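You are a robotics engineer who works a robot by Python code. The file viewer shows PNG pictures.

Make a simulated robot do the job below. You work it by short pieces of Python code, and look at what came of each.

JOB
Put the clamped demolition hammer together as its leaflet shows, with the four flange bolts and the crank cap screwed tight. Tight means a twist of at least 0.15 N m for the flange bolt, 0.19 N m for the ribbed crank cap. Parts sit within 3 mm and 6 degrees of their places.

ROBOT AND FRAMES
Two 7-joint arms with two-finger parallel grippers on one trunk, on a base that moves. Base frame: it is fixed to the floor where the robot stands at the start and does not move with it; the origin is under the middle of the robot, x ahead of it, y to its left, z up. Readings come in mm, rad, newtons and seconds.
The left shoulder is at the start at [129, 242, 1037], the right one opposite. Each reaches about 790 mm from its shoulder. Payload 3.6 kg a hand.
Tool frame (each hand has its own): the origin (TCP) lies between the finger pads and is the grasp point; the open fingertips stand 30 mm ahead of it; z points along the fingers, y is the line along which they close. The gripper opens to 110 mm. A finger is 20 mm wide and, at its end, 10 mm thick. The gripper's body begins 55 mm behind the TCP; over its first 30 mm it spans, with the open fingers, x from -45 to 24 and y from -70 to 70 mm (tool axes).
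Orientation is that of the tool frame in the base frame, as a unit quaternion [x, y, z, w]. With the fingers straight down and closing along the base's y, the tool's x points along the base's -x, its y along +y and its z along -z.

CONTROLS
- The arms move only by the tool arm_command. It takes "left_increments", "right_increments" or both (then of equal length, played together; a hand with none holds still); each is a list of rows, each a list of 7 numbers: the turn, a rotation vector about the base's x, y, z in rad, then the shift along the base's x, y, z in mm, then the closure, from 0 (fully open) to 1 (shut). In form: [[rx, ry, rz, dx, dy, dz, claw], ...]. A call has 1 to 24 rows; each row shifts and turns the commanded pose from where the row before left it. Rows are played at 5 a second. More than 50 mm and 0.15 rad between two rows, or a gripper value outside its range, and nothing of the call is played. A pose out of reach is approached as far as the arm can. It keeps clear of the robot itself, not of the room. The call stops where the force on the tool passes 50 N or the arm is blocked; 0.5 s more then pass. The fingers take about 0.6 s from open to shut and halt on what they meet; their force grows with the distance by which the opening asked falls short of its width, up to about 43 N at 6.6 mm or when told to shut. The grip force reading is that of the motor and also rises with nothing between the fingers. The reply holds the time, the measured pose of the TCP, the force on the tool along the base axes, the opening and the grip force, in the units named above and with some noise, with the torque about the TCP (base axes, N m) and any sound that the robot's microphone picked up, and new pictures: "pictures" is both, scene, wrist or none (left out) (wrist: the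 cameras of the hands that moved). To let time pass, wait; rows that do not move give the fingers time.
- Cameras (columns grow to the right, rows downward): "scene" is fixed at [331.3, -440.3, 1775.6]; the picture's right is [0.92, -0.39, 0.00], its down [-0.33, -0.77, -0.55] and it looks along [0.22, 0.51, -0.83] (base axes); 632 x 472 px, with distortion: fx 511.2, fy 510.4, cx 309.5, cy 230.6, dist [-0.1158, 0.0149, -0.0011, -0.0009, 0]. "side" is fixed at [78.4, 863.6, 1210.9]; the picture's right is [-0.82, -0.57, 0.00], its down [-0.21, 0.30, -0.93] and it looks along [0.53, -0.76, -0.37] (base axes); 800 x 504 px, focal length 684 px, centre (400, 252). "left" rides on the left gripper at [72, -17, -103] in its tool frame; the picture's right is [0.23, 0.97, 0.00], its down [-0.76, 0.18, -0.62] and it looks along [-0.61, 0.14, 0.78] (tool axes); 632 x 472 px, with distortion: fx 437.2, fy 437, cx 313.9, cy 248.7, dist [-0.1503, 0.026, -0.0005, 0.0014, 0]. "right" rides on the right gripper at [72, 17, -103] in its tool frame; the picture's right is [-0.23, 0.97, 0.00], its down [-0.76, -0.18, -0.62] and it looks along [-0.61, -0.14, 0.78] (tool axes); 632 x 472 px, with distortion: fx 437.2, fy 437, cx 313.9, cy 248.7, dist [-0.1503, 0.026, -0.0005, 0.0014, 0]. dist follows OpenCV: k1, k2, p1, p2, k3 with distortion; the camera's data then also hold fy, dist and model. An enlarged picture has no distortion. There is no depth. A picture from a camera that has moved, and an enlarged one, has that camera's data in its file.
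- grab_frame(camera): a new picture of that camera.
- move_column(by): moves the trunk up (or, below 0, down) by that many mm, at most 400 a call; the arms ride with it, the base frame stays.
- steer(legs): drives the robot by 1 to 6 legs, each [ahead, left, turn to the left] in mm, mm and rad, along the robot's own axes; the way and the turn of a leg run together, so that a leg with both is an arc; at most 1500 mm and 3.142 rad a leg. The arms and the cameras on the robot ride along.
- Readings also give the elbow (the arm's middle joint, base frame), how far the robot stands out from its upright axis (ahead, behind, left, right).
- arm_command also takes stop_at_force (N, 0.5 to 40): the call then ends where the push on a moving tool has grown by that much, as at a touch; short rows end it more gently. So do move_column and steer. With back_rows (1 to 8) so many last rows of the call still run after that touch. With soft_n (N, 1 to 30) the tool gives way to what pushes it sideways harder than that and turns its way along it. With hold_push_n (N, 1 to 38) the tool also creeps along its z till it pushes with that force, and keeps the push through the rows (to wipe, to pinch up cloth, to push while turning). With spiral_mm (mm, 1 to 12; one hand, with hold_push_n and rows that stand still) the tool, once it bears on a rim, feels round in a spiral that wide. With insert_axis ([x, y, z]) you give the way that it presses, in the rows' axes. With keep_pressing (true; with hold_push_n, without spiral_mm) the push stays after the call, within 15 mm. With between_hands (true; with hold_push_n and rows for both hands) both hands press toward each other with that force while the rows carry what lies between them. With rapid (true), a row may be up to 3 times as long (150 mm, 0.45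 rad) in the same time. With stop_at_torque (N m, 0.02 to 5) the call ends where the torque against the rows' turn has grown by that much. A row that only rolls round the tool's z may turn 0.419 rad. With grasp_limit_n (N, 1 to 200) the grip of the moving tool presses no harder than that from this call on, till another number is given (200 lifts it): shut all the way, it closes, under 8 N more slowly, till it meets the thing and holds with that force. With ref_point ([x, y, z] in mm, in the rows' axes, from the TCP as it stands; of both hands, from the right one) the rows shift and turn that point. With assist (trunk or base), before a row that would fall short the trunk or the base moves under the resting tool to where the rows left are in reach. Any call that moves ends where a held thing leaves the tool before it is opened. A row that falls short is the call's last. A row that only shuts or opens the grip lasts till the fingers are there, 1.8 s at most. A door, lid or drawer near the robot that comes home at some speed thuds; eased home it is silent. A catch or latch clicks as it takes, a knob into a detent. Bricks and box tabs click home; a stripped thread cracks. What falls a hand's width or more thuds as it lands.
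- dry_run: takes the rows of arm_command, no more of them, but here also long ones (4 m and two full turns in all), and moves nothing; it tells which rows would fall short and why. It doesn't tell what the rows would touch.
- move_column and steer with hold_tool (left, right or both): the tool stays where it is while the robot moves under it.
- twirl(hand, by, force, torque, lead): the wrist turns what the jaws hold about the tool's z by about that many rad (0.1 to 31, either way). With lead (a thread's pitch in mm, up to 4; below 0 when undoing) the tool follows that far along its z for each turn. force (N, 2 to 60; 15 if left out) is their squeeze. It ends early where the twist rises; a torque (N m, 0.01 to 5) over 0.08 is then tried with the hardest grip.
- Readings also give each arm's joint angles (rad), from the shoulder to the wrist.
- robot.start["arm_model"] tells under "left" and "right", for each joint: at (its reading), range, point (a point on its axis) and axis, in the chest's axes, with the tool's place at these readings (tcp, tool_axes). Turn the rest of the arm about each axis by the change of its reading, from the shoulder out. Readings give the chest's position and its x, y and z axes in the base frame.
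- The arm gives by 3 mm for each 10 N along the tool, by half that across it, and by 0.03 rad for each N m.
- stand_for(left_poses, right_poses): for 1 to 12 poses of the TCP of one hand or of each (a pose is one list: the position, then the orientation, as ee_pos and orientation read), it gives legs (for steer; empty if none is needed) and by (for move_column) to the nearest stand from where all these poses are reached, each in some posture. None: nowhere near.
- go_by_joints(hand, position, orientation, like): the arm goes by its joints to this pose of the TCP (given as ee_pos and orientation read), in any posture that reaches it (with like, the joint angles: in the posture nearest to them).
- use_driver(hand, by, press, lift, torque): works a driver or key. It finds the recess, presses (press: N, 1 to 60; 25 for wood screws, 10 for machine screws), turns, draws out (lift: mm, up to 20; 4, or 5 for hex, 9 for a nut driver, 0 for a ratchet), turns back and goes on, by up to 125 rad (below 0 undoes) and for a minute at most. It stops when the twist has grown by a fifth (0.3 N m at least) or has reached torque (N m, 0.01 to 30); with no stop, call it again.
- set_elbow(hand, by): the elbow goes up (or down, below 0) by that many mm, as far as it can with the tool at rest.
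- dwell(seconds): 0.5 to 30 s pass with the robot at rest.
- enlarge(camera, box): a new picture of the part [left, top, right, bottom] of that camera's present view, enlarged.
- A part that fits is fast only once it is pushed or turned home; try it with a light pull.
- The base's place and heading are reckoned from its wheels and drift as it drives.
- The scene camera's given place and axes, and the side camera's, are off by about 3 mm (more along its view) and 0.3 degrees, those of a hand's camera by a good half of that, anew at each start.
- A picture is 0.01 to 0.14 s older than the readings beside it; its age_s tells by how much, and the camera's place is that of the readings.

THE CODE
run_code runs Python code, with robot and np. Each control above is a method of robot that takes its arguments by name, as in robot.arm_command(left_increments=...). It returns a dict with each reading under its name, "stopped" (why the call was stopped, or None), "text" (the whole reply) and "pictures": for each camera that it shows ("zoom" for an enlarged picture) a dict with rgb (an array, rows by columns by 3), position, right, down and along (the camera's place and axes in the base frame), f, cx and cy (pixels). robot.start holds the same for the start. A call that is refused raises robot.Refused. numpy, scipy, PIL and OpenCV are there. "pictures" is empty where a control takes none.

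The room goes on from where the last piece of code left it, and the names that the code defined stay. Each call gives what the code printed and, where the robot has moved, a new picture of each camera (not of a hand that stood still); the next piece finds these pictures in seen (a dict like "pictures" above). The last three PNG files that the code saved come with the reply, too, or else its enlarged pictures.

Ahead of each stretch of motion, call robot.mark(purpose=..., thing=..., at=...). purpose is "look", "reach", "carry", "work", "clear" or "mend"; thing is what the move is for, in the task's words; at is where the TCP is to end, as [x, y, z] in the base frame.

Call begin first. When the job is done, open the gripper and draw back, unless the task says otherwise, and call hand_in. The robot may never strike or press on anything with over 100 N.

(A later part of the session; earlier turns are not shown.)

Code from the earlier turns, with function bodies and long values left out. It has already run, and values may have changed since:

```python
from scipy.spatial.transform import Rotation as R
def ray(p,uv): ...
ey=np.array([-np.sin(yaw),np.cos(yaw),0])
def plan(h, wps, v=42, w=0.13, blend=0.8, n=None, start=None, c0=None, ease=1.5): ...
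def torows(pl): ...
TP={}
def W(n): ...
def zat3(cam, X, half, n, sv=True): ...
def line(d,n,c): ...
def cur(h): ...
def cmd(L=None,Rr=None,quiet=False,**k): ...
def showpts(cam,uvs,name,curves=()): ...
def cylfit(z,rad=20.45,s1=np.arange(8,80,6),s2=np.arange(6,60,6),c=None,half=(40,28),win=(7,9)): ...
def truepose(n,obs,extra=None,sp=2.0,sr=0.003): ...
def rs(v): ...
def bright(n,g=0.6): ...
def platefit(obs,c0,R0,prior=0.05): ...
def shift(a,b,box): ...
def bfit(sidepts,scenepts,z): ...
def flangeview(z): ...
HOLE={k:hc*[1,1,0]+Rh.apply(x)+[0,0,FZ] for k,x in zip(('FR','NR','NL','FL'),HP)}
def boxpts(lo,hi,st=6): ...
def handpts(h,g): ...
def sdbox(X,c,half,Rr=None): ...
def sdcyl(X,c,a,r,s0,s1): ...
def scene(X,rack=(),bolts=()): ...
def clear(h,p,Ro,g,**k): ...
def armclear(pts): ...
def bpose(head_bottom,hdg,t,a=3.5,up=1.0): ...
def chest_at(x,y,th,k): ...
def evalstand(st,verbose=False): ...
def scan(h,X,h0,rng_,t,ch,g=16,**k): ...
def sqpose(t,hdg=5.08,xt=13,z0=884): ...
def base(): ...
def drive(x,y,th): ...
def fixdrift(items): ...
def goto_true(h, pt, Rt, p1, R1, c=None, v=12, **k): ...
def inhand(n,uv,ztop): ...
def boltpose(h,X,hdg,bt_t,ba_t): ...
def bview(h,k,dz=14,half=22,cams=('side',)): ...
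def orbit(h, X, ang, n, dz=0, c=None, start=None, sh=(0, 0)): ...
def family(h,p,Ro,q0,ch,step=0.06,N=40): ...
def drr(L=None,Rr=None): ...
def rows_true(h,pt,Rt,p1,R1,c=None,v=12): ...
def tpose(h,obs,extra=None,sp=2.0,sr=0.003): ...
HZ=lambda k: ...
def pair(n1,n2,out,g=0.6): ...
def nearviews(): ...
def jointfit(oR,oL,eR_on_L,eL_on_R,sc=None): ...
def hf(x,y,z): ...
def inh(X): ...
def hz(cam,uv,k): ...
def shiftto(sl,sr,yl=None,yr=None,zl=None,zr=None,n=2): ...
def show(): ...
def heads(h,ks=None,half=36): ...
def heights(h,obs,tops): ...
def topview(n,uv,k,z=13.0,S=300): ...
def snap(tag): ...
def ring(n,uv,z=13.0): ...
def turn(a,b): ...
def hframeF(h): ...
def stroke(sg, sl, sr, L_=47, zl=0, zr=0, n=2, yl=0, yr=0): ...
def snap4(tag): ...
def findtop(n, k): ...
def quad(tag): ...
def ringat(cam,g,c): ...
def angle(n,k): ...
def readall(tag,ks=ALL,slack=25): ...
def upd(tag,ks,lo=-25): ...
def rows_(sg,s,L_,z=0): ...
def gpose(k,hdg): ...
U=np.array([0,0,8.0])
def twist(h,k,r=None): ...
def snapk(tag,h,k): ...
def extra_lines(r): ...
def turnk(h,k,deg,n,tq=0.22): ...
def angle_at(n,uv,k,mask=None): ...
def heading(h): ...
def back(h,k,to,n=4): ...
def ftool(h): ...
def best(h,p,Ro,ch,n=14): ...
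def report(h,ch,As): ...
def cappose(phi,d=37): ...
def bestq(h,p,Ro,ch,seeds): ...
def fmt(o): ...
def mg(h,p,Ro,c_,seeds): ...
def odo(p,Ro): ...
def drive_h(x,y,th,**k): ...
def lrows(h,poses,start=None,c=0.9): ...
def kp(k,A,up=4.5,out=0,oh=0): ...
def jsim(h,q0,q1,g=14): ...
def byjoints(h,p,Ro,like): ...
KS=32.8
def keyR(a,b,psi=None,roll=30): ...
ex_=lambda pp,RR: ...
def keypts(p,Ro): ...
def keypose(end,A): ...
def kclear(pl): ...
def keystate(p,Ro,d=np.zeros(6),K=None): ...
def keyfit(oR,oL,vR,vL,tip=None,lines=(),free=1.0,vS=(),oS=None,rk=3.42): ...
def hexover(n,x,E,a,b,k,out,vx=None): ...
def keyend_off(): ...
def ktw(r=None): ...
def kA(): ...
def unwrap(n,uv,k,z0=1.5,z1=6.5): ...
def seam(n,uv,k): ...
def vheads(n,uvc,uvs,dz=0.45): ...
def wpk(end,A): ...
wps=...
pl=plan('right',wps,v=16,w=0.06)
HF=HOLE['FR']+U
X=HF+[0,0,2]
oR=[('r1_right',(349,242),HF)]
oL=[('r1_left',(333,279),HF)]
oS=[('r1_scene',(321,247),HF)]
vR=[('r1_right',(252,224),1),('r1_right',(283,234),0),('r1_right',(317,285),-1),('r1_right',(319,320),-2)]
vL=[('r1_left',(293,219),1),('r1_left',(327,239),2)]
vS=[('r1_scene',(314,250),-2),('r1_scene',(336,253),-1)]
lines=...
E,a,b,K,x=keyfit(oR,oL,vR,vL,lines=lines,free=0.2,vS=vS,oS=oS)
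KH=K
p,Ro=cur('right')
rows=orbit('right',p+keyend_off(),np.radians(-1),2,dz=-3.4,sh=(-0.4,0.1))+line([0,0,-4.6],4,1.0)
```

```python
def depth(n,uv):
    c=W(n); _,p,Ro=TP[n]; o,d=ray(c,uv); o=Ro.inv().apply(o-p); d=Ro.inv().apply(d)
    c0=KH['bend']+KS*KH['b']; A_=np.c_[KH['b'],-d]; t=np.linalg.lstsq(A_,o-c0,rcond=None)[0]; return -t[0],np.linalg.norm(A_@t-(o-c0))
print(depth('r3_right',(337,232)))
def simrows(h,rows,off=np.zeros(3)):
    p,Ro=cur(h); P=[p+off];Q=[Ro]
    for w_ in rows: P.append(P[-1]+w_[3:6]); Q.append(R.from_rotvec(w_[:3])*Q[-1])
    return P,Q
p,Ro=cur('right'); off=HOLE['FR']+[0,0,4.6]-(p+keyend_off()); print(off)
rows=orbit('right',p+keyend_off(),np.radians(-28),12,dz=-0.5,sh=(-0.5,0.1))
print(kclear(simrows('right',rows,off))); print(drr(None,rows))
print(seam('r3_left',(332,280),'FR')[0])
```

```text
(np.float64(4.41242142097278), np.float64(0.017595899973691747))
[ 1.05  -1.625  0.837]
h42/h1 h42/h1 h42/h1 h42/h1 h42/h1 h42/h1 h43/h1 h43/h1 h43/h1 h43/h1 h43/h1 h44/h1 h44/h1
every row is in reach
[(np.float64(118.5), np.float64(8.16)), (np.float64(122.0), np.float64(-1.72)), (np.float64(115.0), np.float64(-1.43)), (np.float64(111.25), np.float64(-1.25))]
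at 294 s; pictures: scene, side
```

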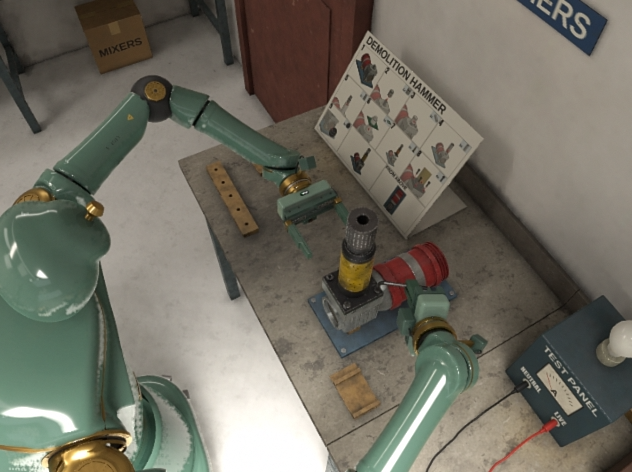

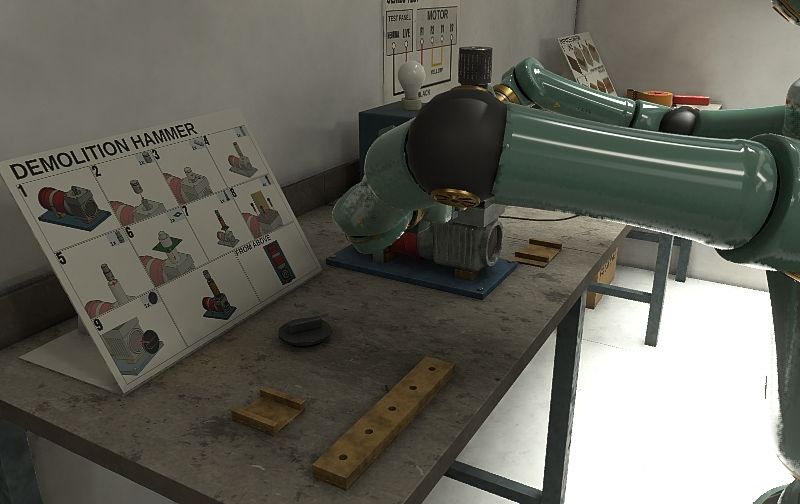

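```python
p,Ro=cur('right'); Xk=p+keyend_off()
rows=orbit('right',Xk,np.radians(-28),12,sh=(-0.5,0.1))
Rz=R.from_rotvec([0,0,np.radians(-20)])
rows+=orbit('right',Xk,np.radians(-1.5),1,start=(Xk+Rz.apply(p-Xk),Rz*Ro))
robot.mark(purpose='work',thing='flange bolt (far right), tighten with the hex key',at=[float(v) for v in Xk+Rz.apply(p-Xk)])
r=cmd(Rr=rows,stop_at_force=7,back_rows=1)
print(ktw(),kA())
zat3('right',X,30,'r4_right'); zat3('left',X,30,'r4_left')
bright('r4_right',0.55); bright('r4_left',0.55)
```

```text
right pos [ 643.8 -147.7  957.3] z [ 0.516  0.72  -0.464] x [ 0.782 -0.617 -0.089] F [1.0, -1.3, 2.6] T [-0.02, -0.03, 0.15] open 5.2 grip 42.7 j [ 1.55  0.75 -1.03  1.62  1.8  -0.95 -1.46] elb [ 330. -453.  965.]
  t 296.8 stopped: None ["right joints allow a turn about the tool's z of: [5.236, -1.571]", 'a touch in row 8; it went on from row 13']
twist 0.181 (about TCP 0.15) F [ 1.  -1.3  2.6] -49.58666141989447
at 297 s; pictures: scene, right, side, r4_right.png, r4_left.png
```

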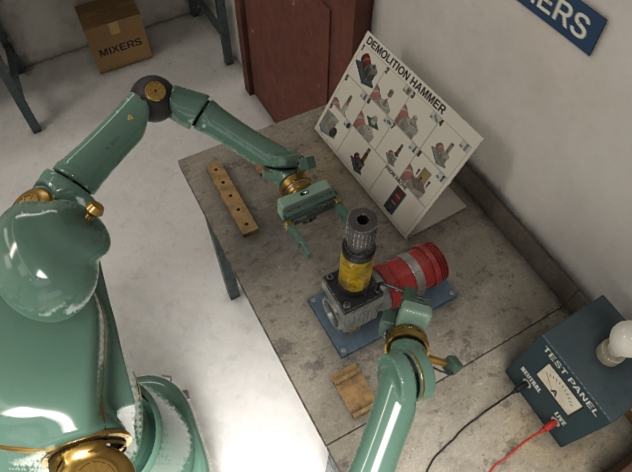

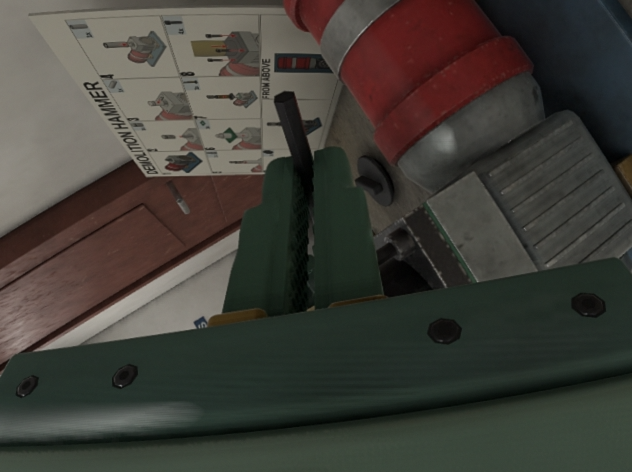

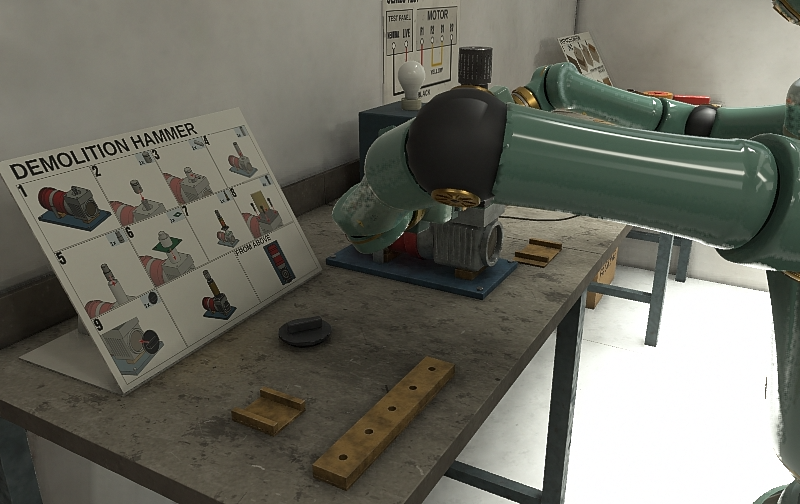

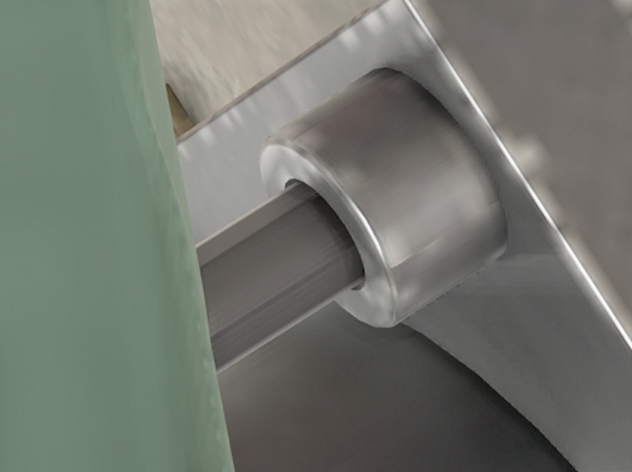

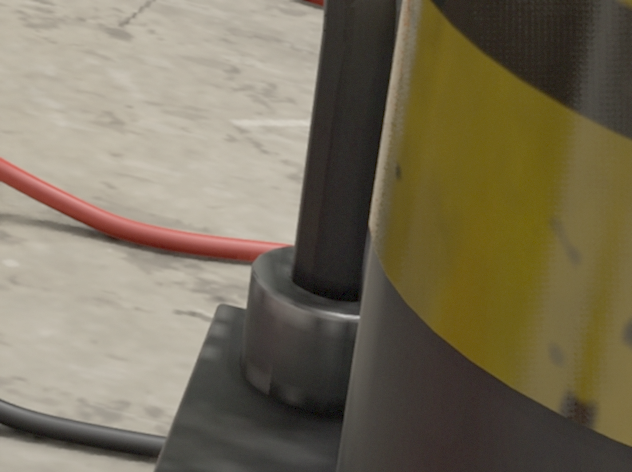

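```python
p,Ro=cur('right'); rows=orbit('right',p+keyend_off(),np.radians(-3.5),2,dz=0.3)
r=cmd(Rr=rows,stop_at_force=14)
print(ktw(),kA())
zat3('right',X,30,'r5_right'); zat3('left',X,30,'r5_left')
bright('r5_right',0.55); bright('r5_left',0.55)
```

```text
right pos [ 639.  -148.8  957.1] z [ 0.56   0.688 -0.463] x [ 0.744 -0.662 -0.084] F [2.4, 1.5, 0.9] T [-0.23, -0.17, 0.24] open 5.2 grip 42.7 j [ 1.55  0.78 -1.04  1.68  1.69 -0.92 -1.33] elb [ 334. -460.  966.]
  t 297.6 stopped: None ["right joints allow a turn about the tool's z of: [4.363, -1.571]"]
twist 0.427 (about TCP 0.24) F [2.4 1.5 0.9] -52.95277530348904
at 298 s; pictures: scene, right, side, r5_right.png, r5_left.png
```

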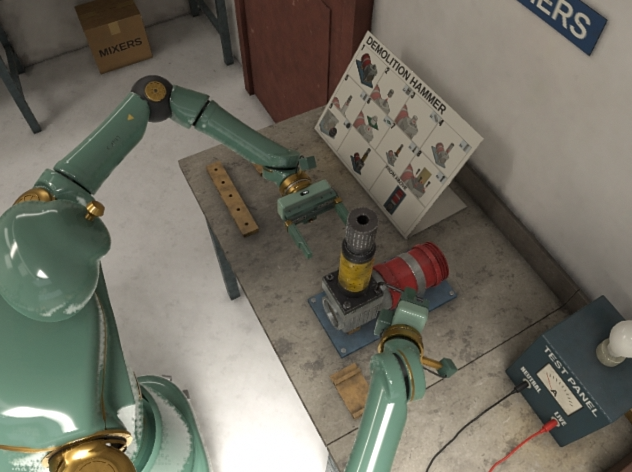

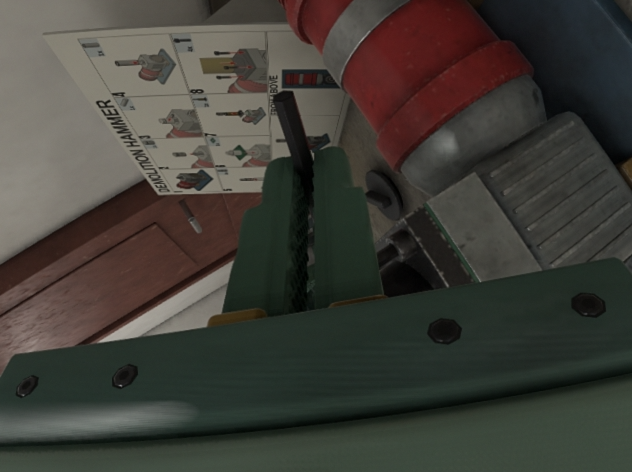

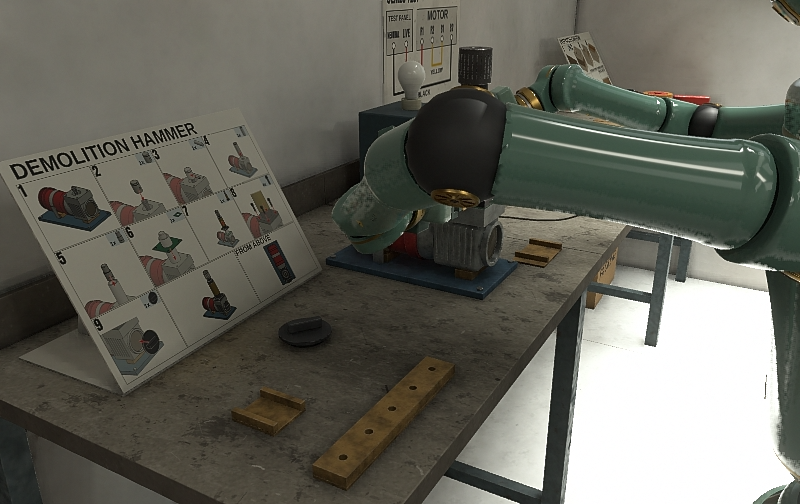

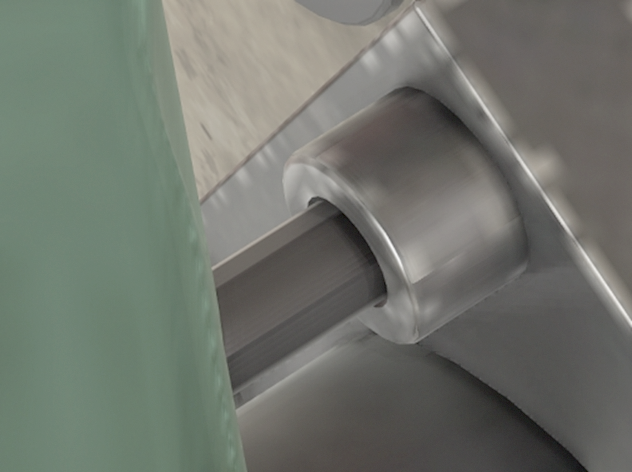

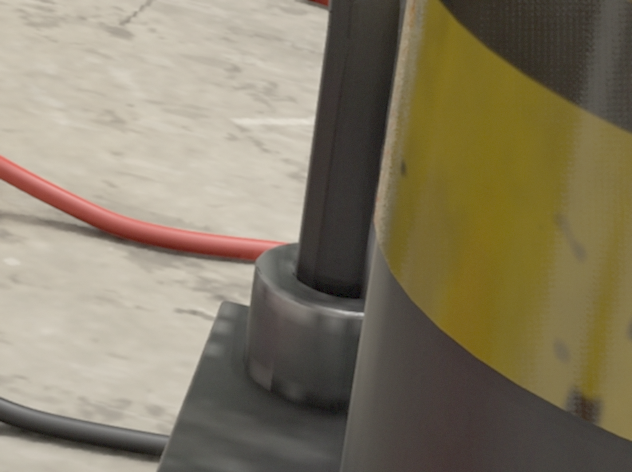

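```python
def keyout(k,back=3.5):
    p,Ro=cur('right'); rows=orbit('right',p+keyend_off(),np.radians(back),2); rows[1][5]=0.8
    rows+=[[0,0,0,0,0,2.5,1],[0,0,0,0,0,4,1],[0,0,0,0,0,4,1]]
    pe=p+np.sum(np.array(rows)[:,3:6],0)
    robot.mark(purpose='clear',thing='flange bolt (%s), hex key out of the socket'%k,at=[float(v) for v in pe])
    return cmd(Rr=rows)
r=keyout('far right'); print(ktw(),kA())
X=HF+[0,0,4]
zat3('right',X,36,'r6_right'); zat3('left',X,30,'r6_left'); zat3('scene',hf(0,-33,10),28,'r6_scene')
bright('r6_right',0.55); bright('r6_left',0.55); bright('r6_scene',0.55)
```

```text
right pos [ 641.6 -148.3  967.1] z [ 0.521  0.719 -0.459] x [ 0.777 -0.622 -0.093] F [0.6, -0.3, 0.2] T [-0.02, 0.01, -0.04] open 5.1 grip 43.2 j [ 1.57  0.76 -1.02  1.63  1.8  -0.96 -1.43] elb [ 334. -458.  967.]
  t 298.9 stopped: None ["right joints allow a turn about the tool's z of: [5.236, -1.571]"]
twist -0.009 (about TCP -0.04) F [ 0.6 -0.3  0.2] -49.99440832768793
at 299 s; pictures: scene, right, side, r6_right.png, r6_left.png, r6_scene.png
```

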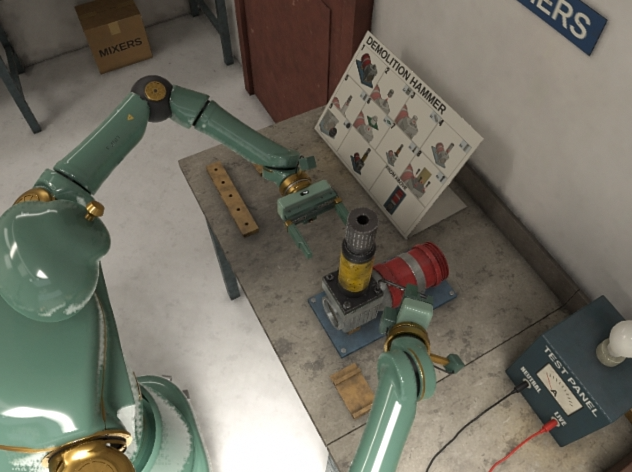

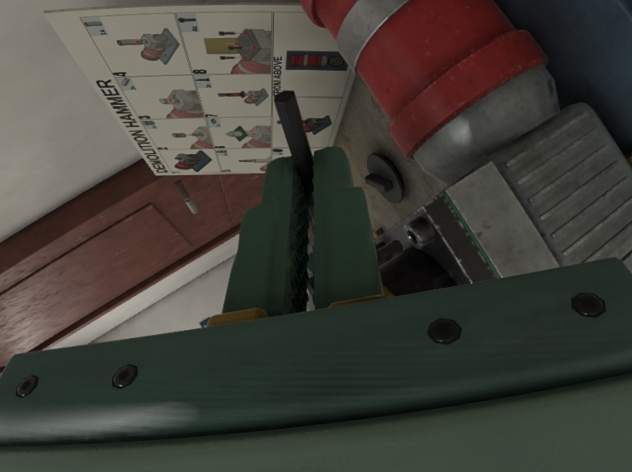

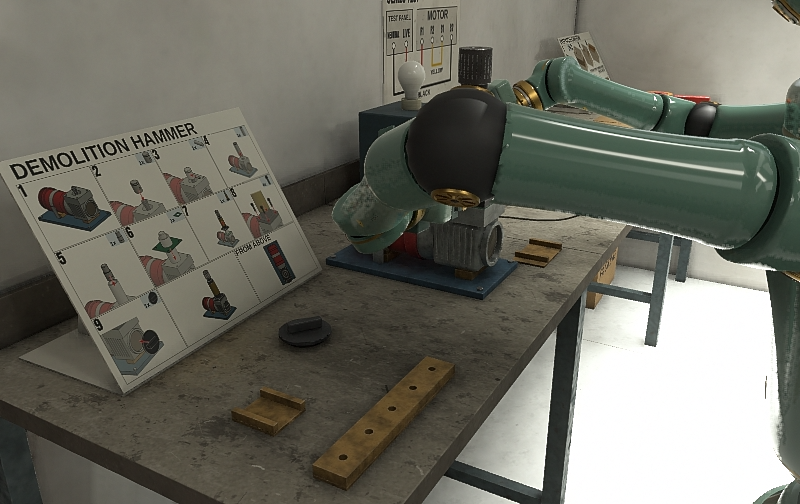

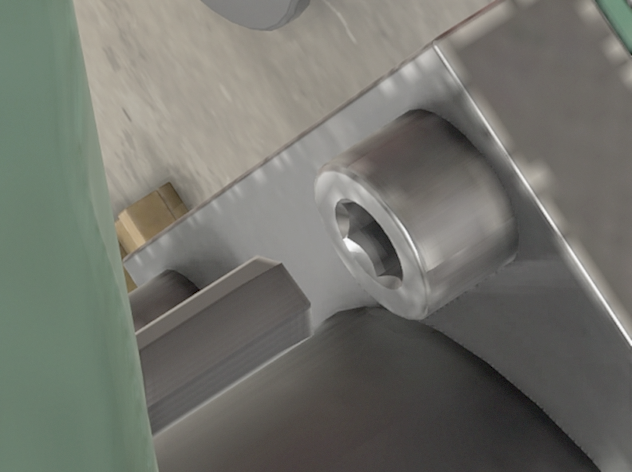

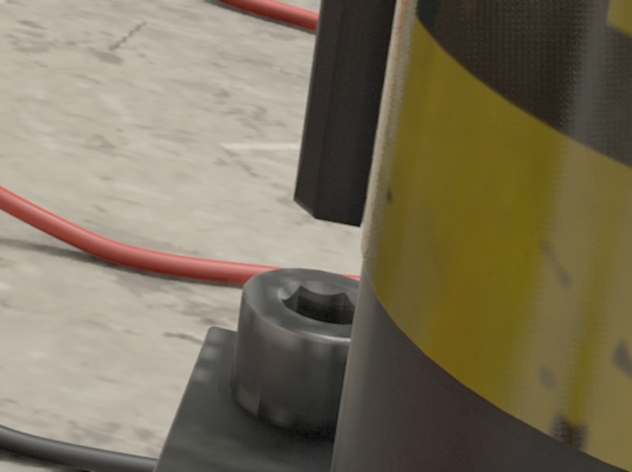

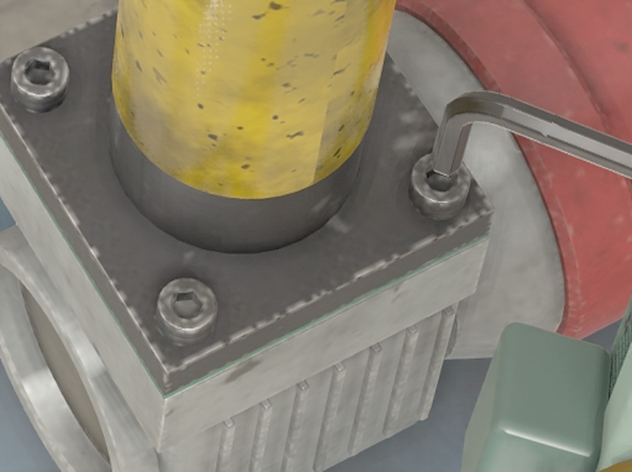

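```python
oR=[('r6_right',(371,243),HF)]
oL=[('r6_left',(325,305),HF)]
oS=[('r6_scene',(440,178),HF)]
vR=[('r6_right',(257,257),1),('r6_right',(282,264),0),('r6_right',(309,304),-1),('r6_right',(311,335),-2)]
vL=[('r6_left',(294,200),1),('r6_left',(316,218),2)]
lines=[('r6_left',(320,0),1),('r6_right',(139,350),0),('r6_right',(135,333),1),('r6_right',(152,433),-2),('r6_scene',(620,157),'long')]
E,a,b,K,x=keyfit(oR,oL,vR,vL,lines=lines,free=0.6,oS=oS); print(E-HF); print(K)
KH=K; off=x[:3].copy()
for A in (-75.5,-15.5):
    A0=kA()
    wps=[wpk(HOLE['FR']*0.7+HOLE['NR']*0.3-9*ey+[0,0,17],A0*.7+A*.3),wpk(HOLE['FR']*0.3+HOLE['NR']*0.7-9*ey+[0,0,17],A0*.3+A*.7),wpk(HOLE['NR']+[0,0,12.0],A)]
    pl=plan('right',wps,v=22,w=0.08); print(A,len(pl[0]),kclear((pl[0]+off,pl[1])))
    rows=torows(pl); st=(pl[0][-1],pl[1][-1]); rows2=orbit('right',HOLE['NR']-off,np.radians(-22),4,start=st)
    print(drr(None,rows+rows2)); print(kclear(simrows('right',rows+rows2,off)))
```

```text
eR [ 2.291 -2.011  0.46  -0.001 -0.001  0.   ] eL [ 0.837 -0.001  0.725 -0.001  0.001  0.   ] key [-0.141 -0.018 -0.19  -0.01  -0.028  0.008 -0.014 -0.212]
res [-0.1, -0.4, 0.4, -0.1, 0.1, -0.2, 0.2, -0.6, -0.4, 0.2, -0.1, 0.3, 0.3, 0.0, 0.1, -0.3, -0.2, 0.4, 0.4, 0.6, -0.6, 0.4, 0.2]
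end [618.133 -86.738 923.794] A -48.7 b [-0.014  0.004 -1.   ]
[ 0.122 -0.122  7.694]
{'a': array([ 0.982,  0.011, -0.191]), 'b': array([0.079, 0.887, 0.455]), 'bend': array([-58.143,  -0.994,  37.443])}
-75.5 9 h50/h12 h50/h12 h54/b11 h57/b10 b58/b9 b56/b10 b54/b11 h52/h9 h50/h8
every row is in reach
h50/h12 h50/h12 h54/b11 h57/b10 b58/b9 b56/b10 b54/b11 h52/h9 h50/h8 h50/h8 h50/h8 h50/h8 h49/h8
-15.5 10 h50/h12 h50/h12 h50/b11 h51/b10 h50/b9 b45/b9 b38/b10 b28/b11 b19/h9 b16/h8
every row is in reach
h50/h12 h50/h12 h50/b11 h51/b10 h50/b9 b45/b9 b38/b10 b28/b11 b19/h9 b16/h8 b20/h8 b24/h8 b28/h8 b31/h8
at 299 s; pictures: scene, side
```

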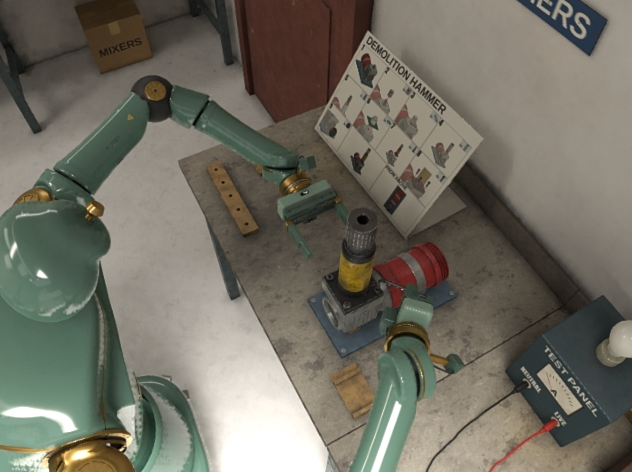

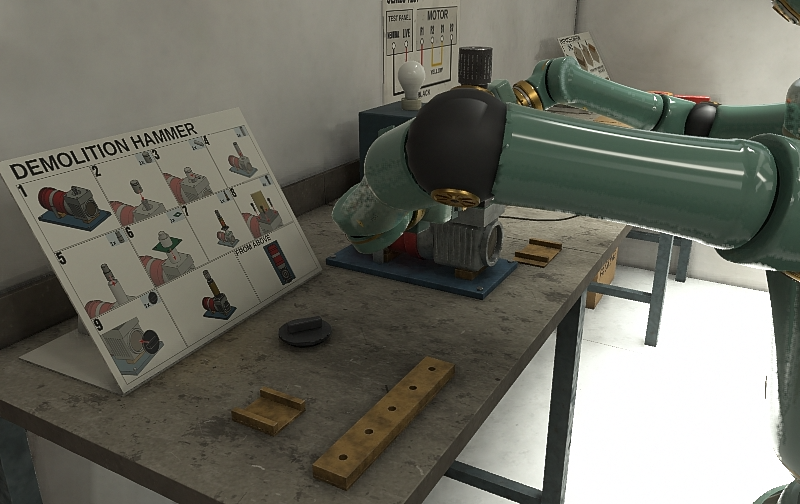

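```python
A=-75.5; A0=kA()
wps=[wpk(HOLE['FR']*0.7+HOLE['NR']*0.3-10*ey+[0,0,17],A0*.7+A*.3),wpk(HOLE['FR']*0.3+HOLE['NR']*0.7-10*ey+[0,0,17],A0*.3+A*.7),wpk(HOLE['NR']+[0,0,12.5],A)]
pl=plan('right',wps,v=22,w=0.08); rows=torows(pl)
robot.mark(purpose='reach',thing='flange bolt (near right) with the hex key',at=[float(v) for v in pl[0][-1]])
r=cmd(Rr=rows)
HF=HOLE['NR']+U; X=HF+[0,0,2]
zat3('right',X,30,'r1_right'); zat3('scene',X+[0,0,6],12,'r1_scene')
bright('r1_right',0.55); bright('r1_scene',0.55)
```

```text
right pos [ 545.1 -157.6  964.5] z [ 0.793  0.402 -0.458] x [ 0.415 -0.907 -0.077] F [-0.2, 0.0, -0.9] T [-0.03, 0.0, -0.03] open 5.1 grip 43.3 j [ 1.52  0.91 -1.07  2.27  1.08 -1.32 -0.21] elb [ 299. -490.  969.]
  t 301.0 stopped: None ["right joints allow a turn about the tool's z of: [4.014, -3.665]"]
at 301 s; pictures: scene, right, side, r1_right.png, r1_scene.png
```

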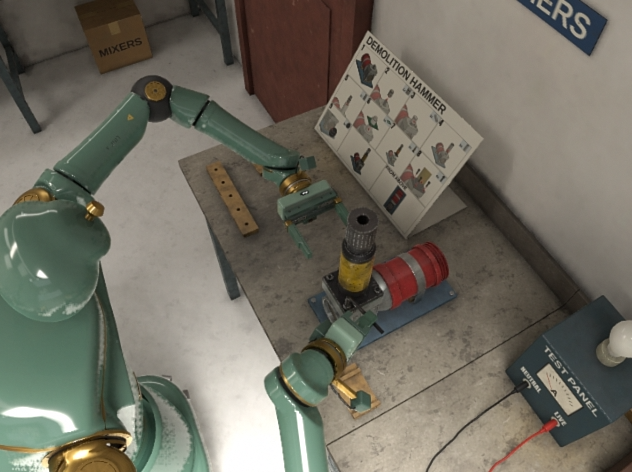

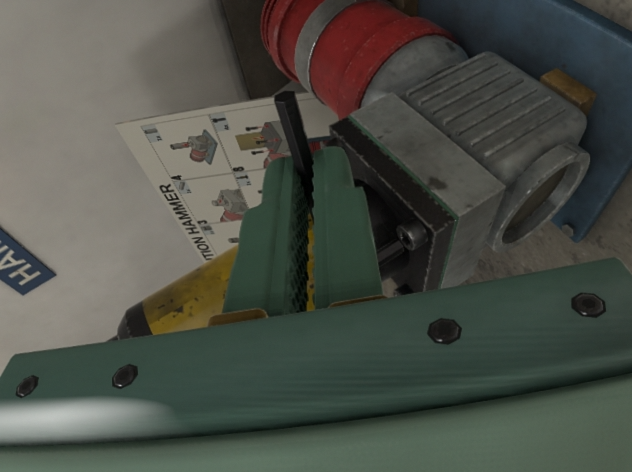

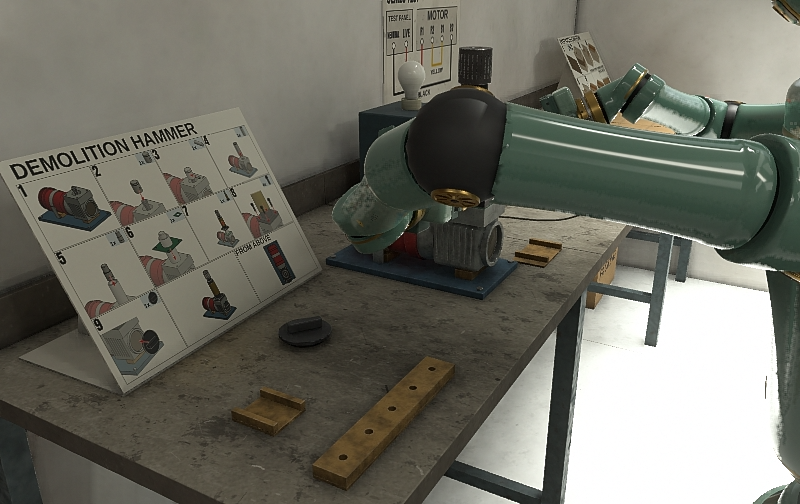

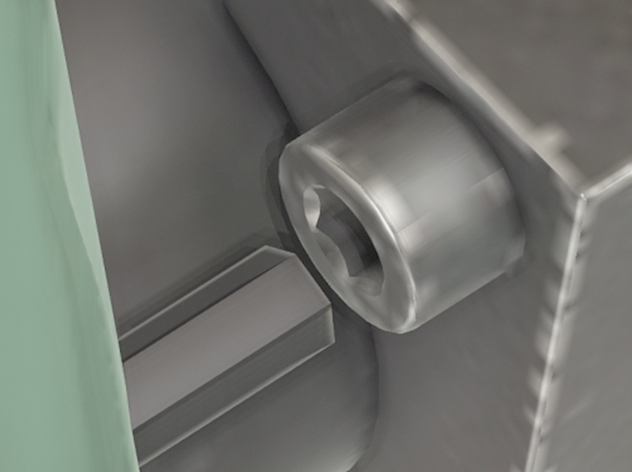

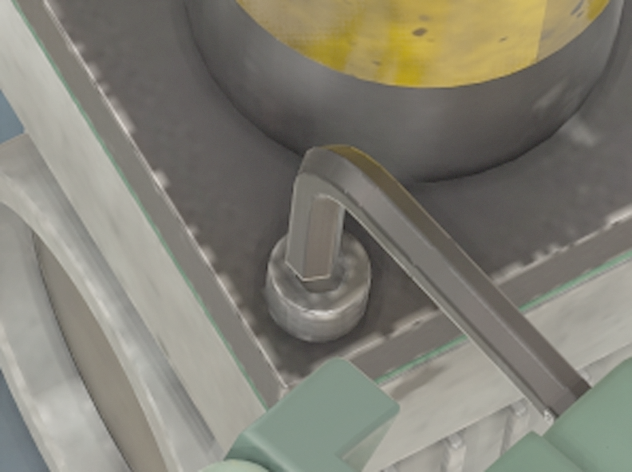

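```python
oR=[('r1_right',(347,237.5),HF)]
oS=[('r1_scene',(319,272),HF)]
vR=[('r1_right',(268,245),1),('r1_right',(296,254),0),('r1_right',(331,305),-1),('r1_right',(334,343),-2)]
vS=[('r1_scene',(285,260),-2),('r1_scene',(301,279),-1),('r1_scene',(328,277),0)]
lines=[('r1_right',(123,363),0),('r1_right',(119,340),1),('r1_right',(139,467),-2),('r1_right',(133,430),-1),('r1_scene',(565,398),'long')]
E,a,b,K,x=keyfit(oR,[],vR,[],lines=lines,free=0.15,vS=vS,oS=oS); print(E-HF); print(K)
hexover('r1_right',x,E,a,b,'NR','o1'); hexover('r1_scene',x,E,a,b,'NR','o2')
print(vheads('r1_right',(347,237.5),[(317,186),(315,227),(349,277),(381,291)]))
```

```text
eR [ 0.359 -1.857  0.562 -0.001  0.002  0.002] eL [ 0. -0. -0. -0. -0.  0.] key [ 0.005 -0.001 -0.008 -0.003 -0.002 -0.001 -0.205 -0.407]
res [0.2, 0.3, 0.3, -0.1, 0.2, 0.3, 0.5, 0.9, -0.1, 0.1, 0.2, -0.3, -0.6, 0.1, 0.6, 0.3, 0.1, -0.8, 0.0, -0.7, -0.9, -0.7, 0.8]
end [550.972 -91.83  920.305] A -75.2 b [-0.007 -0.006 -1.   ]
[-1.199  0.639  4.205]
{'a': array([ 0.982,  0.009, -0.189]), 'b': array([0.079, 0.888, 0.453]), 'bend': array([-58.158,  -0.912,  37.341])}
[(np.float64(51.0), np.float64(3.57)), (np.float64(50.5), np.float64(4.79)), (np.float64(34.9), np.float64(4.75)), (np.float64(21.5), np.float64(3.9))]
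at 301 s; pictures: o1.png, o2.png
```

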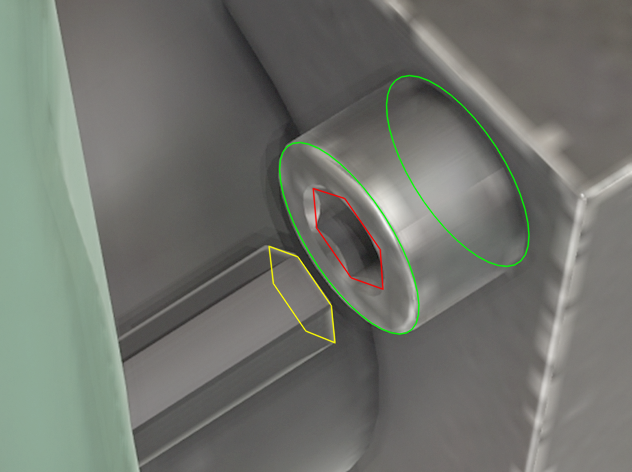

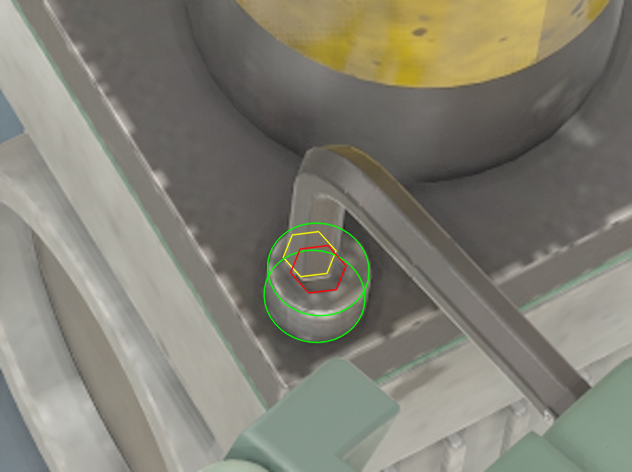

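```python
KH=K
p,Ro=cur('right')
rows=orbit('right',p+keyend_off(),np.radians(-1.3),2,dz=-3.0,sh=(1.15,-0.6))+line([0,0,-4.8],4,1.0)
r=cmd(Rr=rows,stop_at_force=3)
print(ktw(),kA())
zat3('right',X,30,'r3_right'); zat3('scene',X+[0,0,6],12,'r3_scene')
bright('r3_right',0.55); bright('r3_scene',0.55)
```

```text
right pos [ 545.7 -158.4  956.6] z [ 0.802  0.385 -0.457] x [ 0.394 -0.916 -0.078] F [0.9, -0.2, 0.4] T [-0.01, -0.02, -0.09] open 5.1 grip 42.9 j [ 1.5   0.9  -1.08  2.28  1.04 -1.34 -0.17] elb [ 298. -490.  960.]
  t 302.5 stopped: None ["right joints allow a turn about the tool's z of: [4.014, -3.665]"]
twist -0.028 (about TCP -0.09) F [ 0.9 -0.2  0.4] -76.62380317449468
at 303 s; pictures: scene, right, side, r3_right.png, r3_scene.png
```

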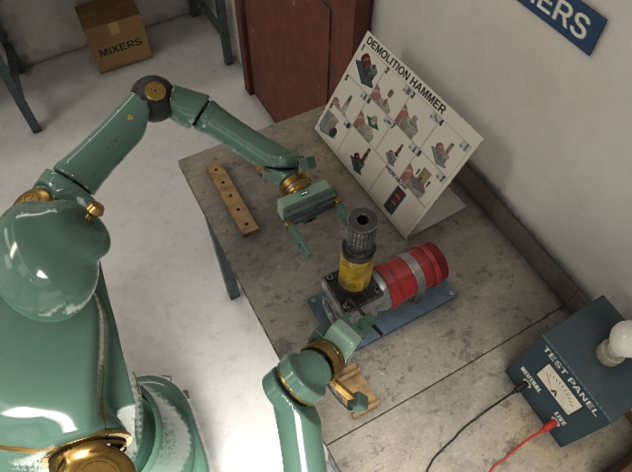

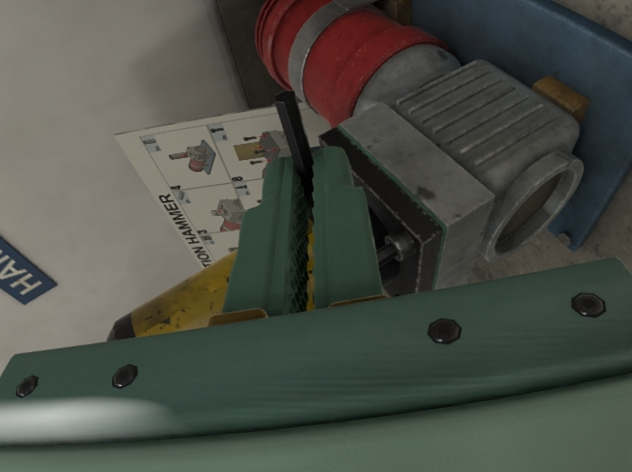

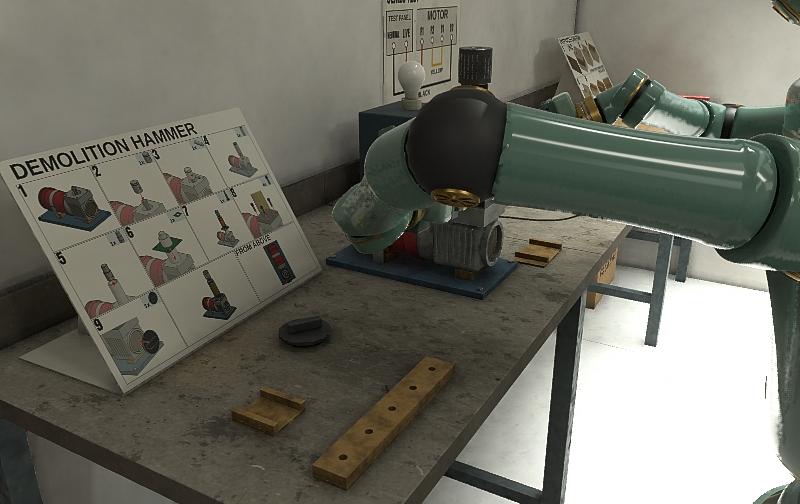

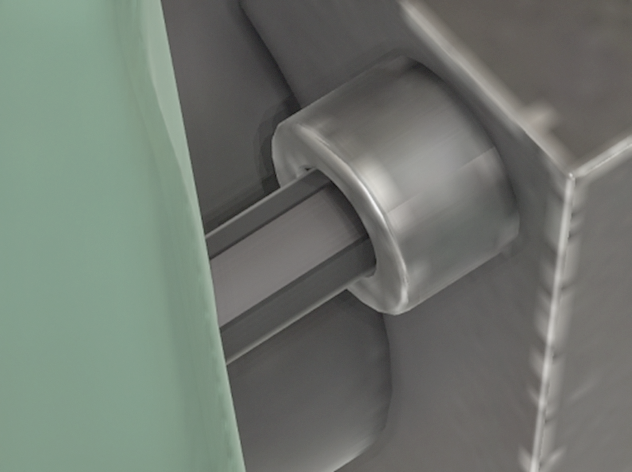

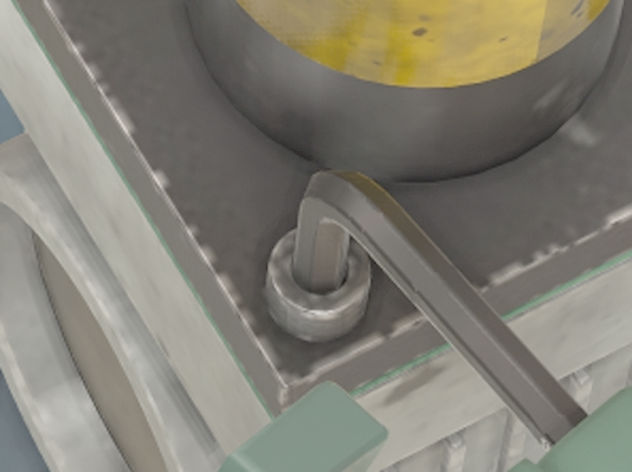

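```python
print(depth('r3_right',(340,218)))
def keyturn(name,total,guess,last=4.5,sh=(0,0),dz=0):
    p,Ro=cur('right'); Xk=p+keyend_off(); n=int(np.ceil(total/2.3))
    rows=orbit('right',Xk,np.radians(-total),n,sh=sh,dz=dz)
    Rz=R.from_rotvec([0,0,np.radians(-guess)])
    rows+=orbit('right',Xk,np.radians(-last),2,start=(Xk+Rz.apply(p-Xk),Rz*Ro))
    t=drr(None,rows); print(t); assert 'every row' in t
    robot.mark(purpose='work',thing='flange bolt (%s), tighten with the hex key'%name,at=[float(v) for v in Xk+Rz.apply(p-Xk)])
    return cmd(Rr=rows,stop_at_force=7,back_rows=2)
r=keyturn('near right',18,11)
print(ktw(),kA())
zat3('right',X,30,'r4_right'); zat3('scene',X+[0,0,6],12,'r4_scene')
bright('r4_right',0.55); bright('r4_scene',0.55)
```

```text
(np.float64(3.392414264417121), np.float64(0.19017392902478222))
every row is in reach
right pos [ 521.1 -152.4  956.7] z [ 0.887  0.055 -0.459] x [ 0.021 -0.997 -0.079] F [6.7, 1.7, -1.5] T [0.06, 0.01, 0.15] open 5.2 grip 42.9 j [ 1.57  0.69 -1.18  2.37  1.14 -2.12  0.55] elb [ 343. -440.  959.]
  t 305.0 stopped: None ["right joints allow a turn about the tool's z of: [3.665, -4.189]"]
twist 0.500 (about TCP 0.15) F [ 6.7  1.6 -1.5] -98.7135577740147
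at 305 s; pictures: scene, right, side, r4_right.png, r4_scene.png
```

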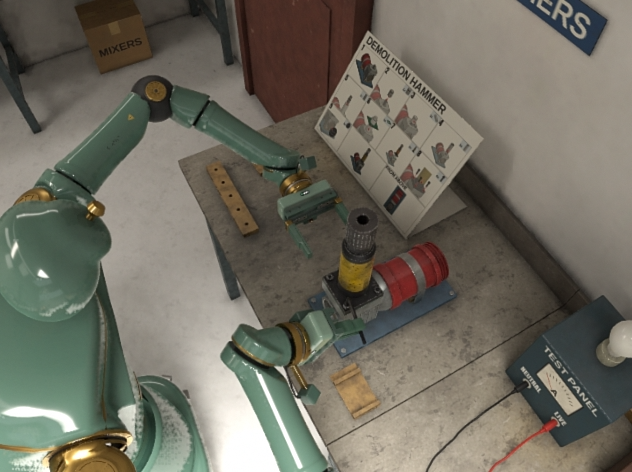

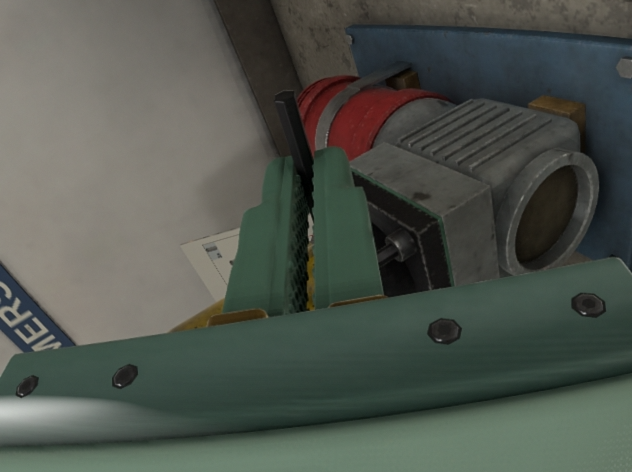

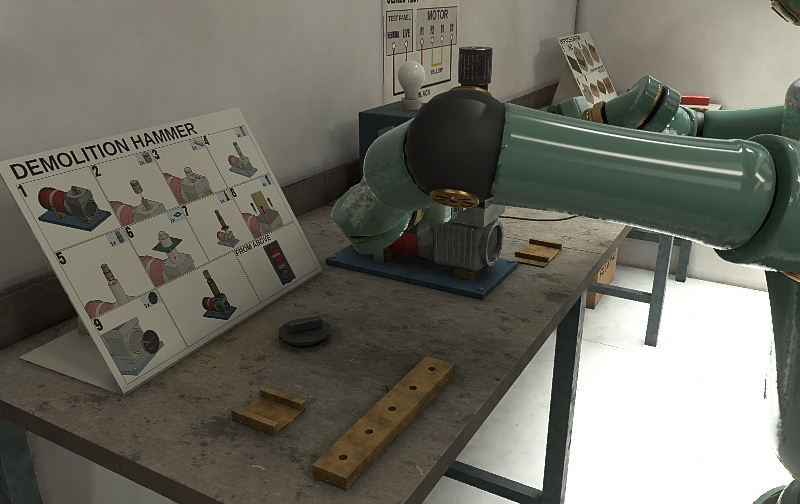

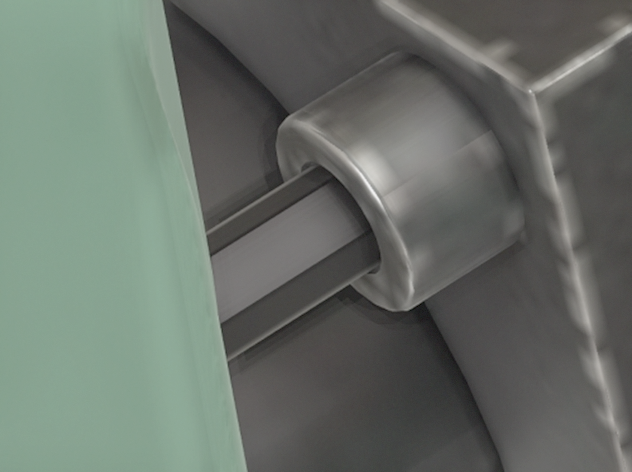

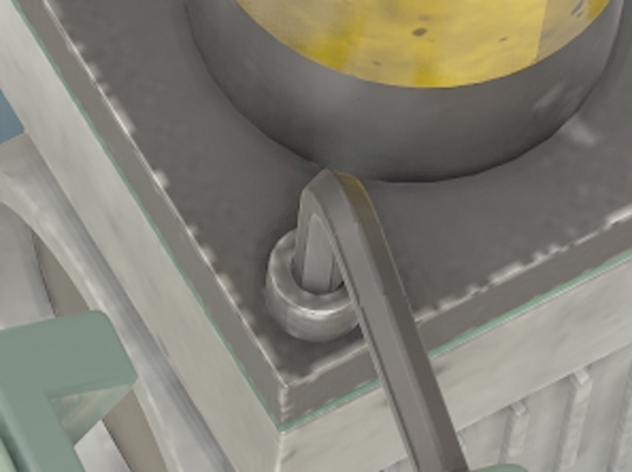

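```python
print(seam('r3_right',(340,218),'NR')[0]); print(seam('r4_right',(345,213),'NR')[0])
r=keyout('near right',4); print(ktw(),kA())
X=HF+[0,0,4]
zat3('right',X,36,'r6_right'); zat3('scene',X+[0,0,6],12,'r6_scene'); zat3('left',HOLE['NL']+U,24,'r6_left')
bright('r6_right',0.55); bright('r6_scene',0.55); bright('r6_left',0.55)
```

```text
[(np.float64(-44.0), np.float64(0.5)), (np.float64(-179.25), np.float64(-0.35)), (np.float64(-121.25), np.float64(-0.35)), (np.float64(-124.75), np.float64(0.32))]
[(np.float64(-136.5), np.float64(-0.39)), (np.float64(-69.75), np.float64(0.39)), (np.float64(-75.0), np.float64(-0.34)), (np.float64(-140.0), np.float64(0.29))]
right pos [ 523.6 -154.5  968.2] z [ 0.878  0.113 -0.464] x [ 0.088 -0.993 -0.075] F [0.5, -0.2, 0.8] T [-0.03, 0.02, 0.0] open 5.1 grip 42.7 j [ 1.58  0.73 -1.14  2.37  1.14 -1.99  0.42] elb [ 342. -447.  967.]
  t 306.3 stopped: None ["right joints allow a turn about the tool's z of: [3.84, -3.665]"]
twist 0.036 (about TCP 0.00) F [ 0.5 -0.2  0.8] -94.85737531659144
at 306 s; pictures: scene, right, side, r6_right.png, r6_scene.png, r6_left.png
```

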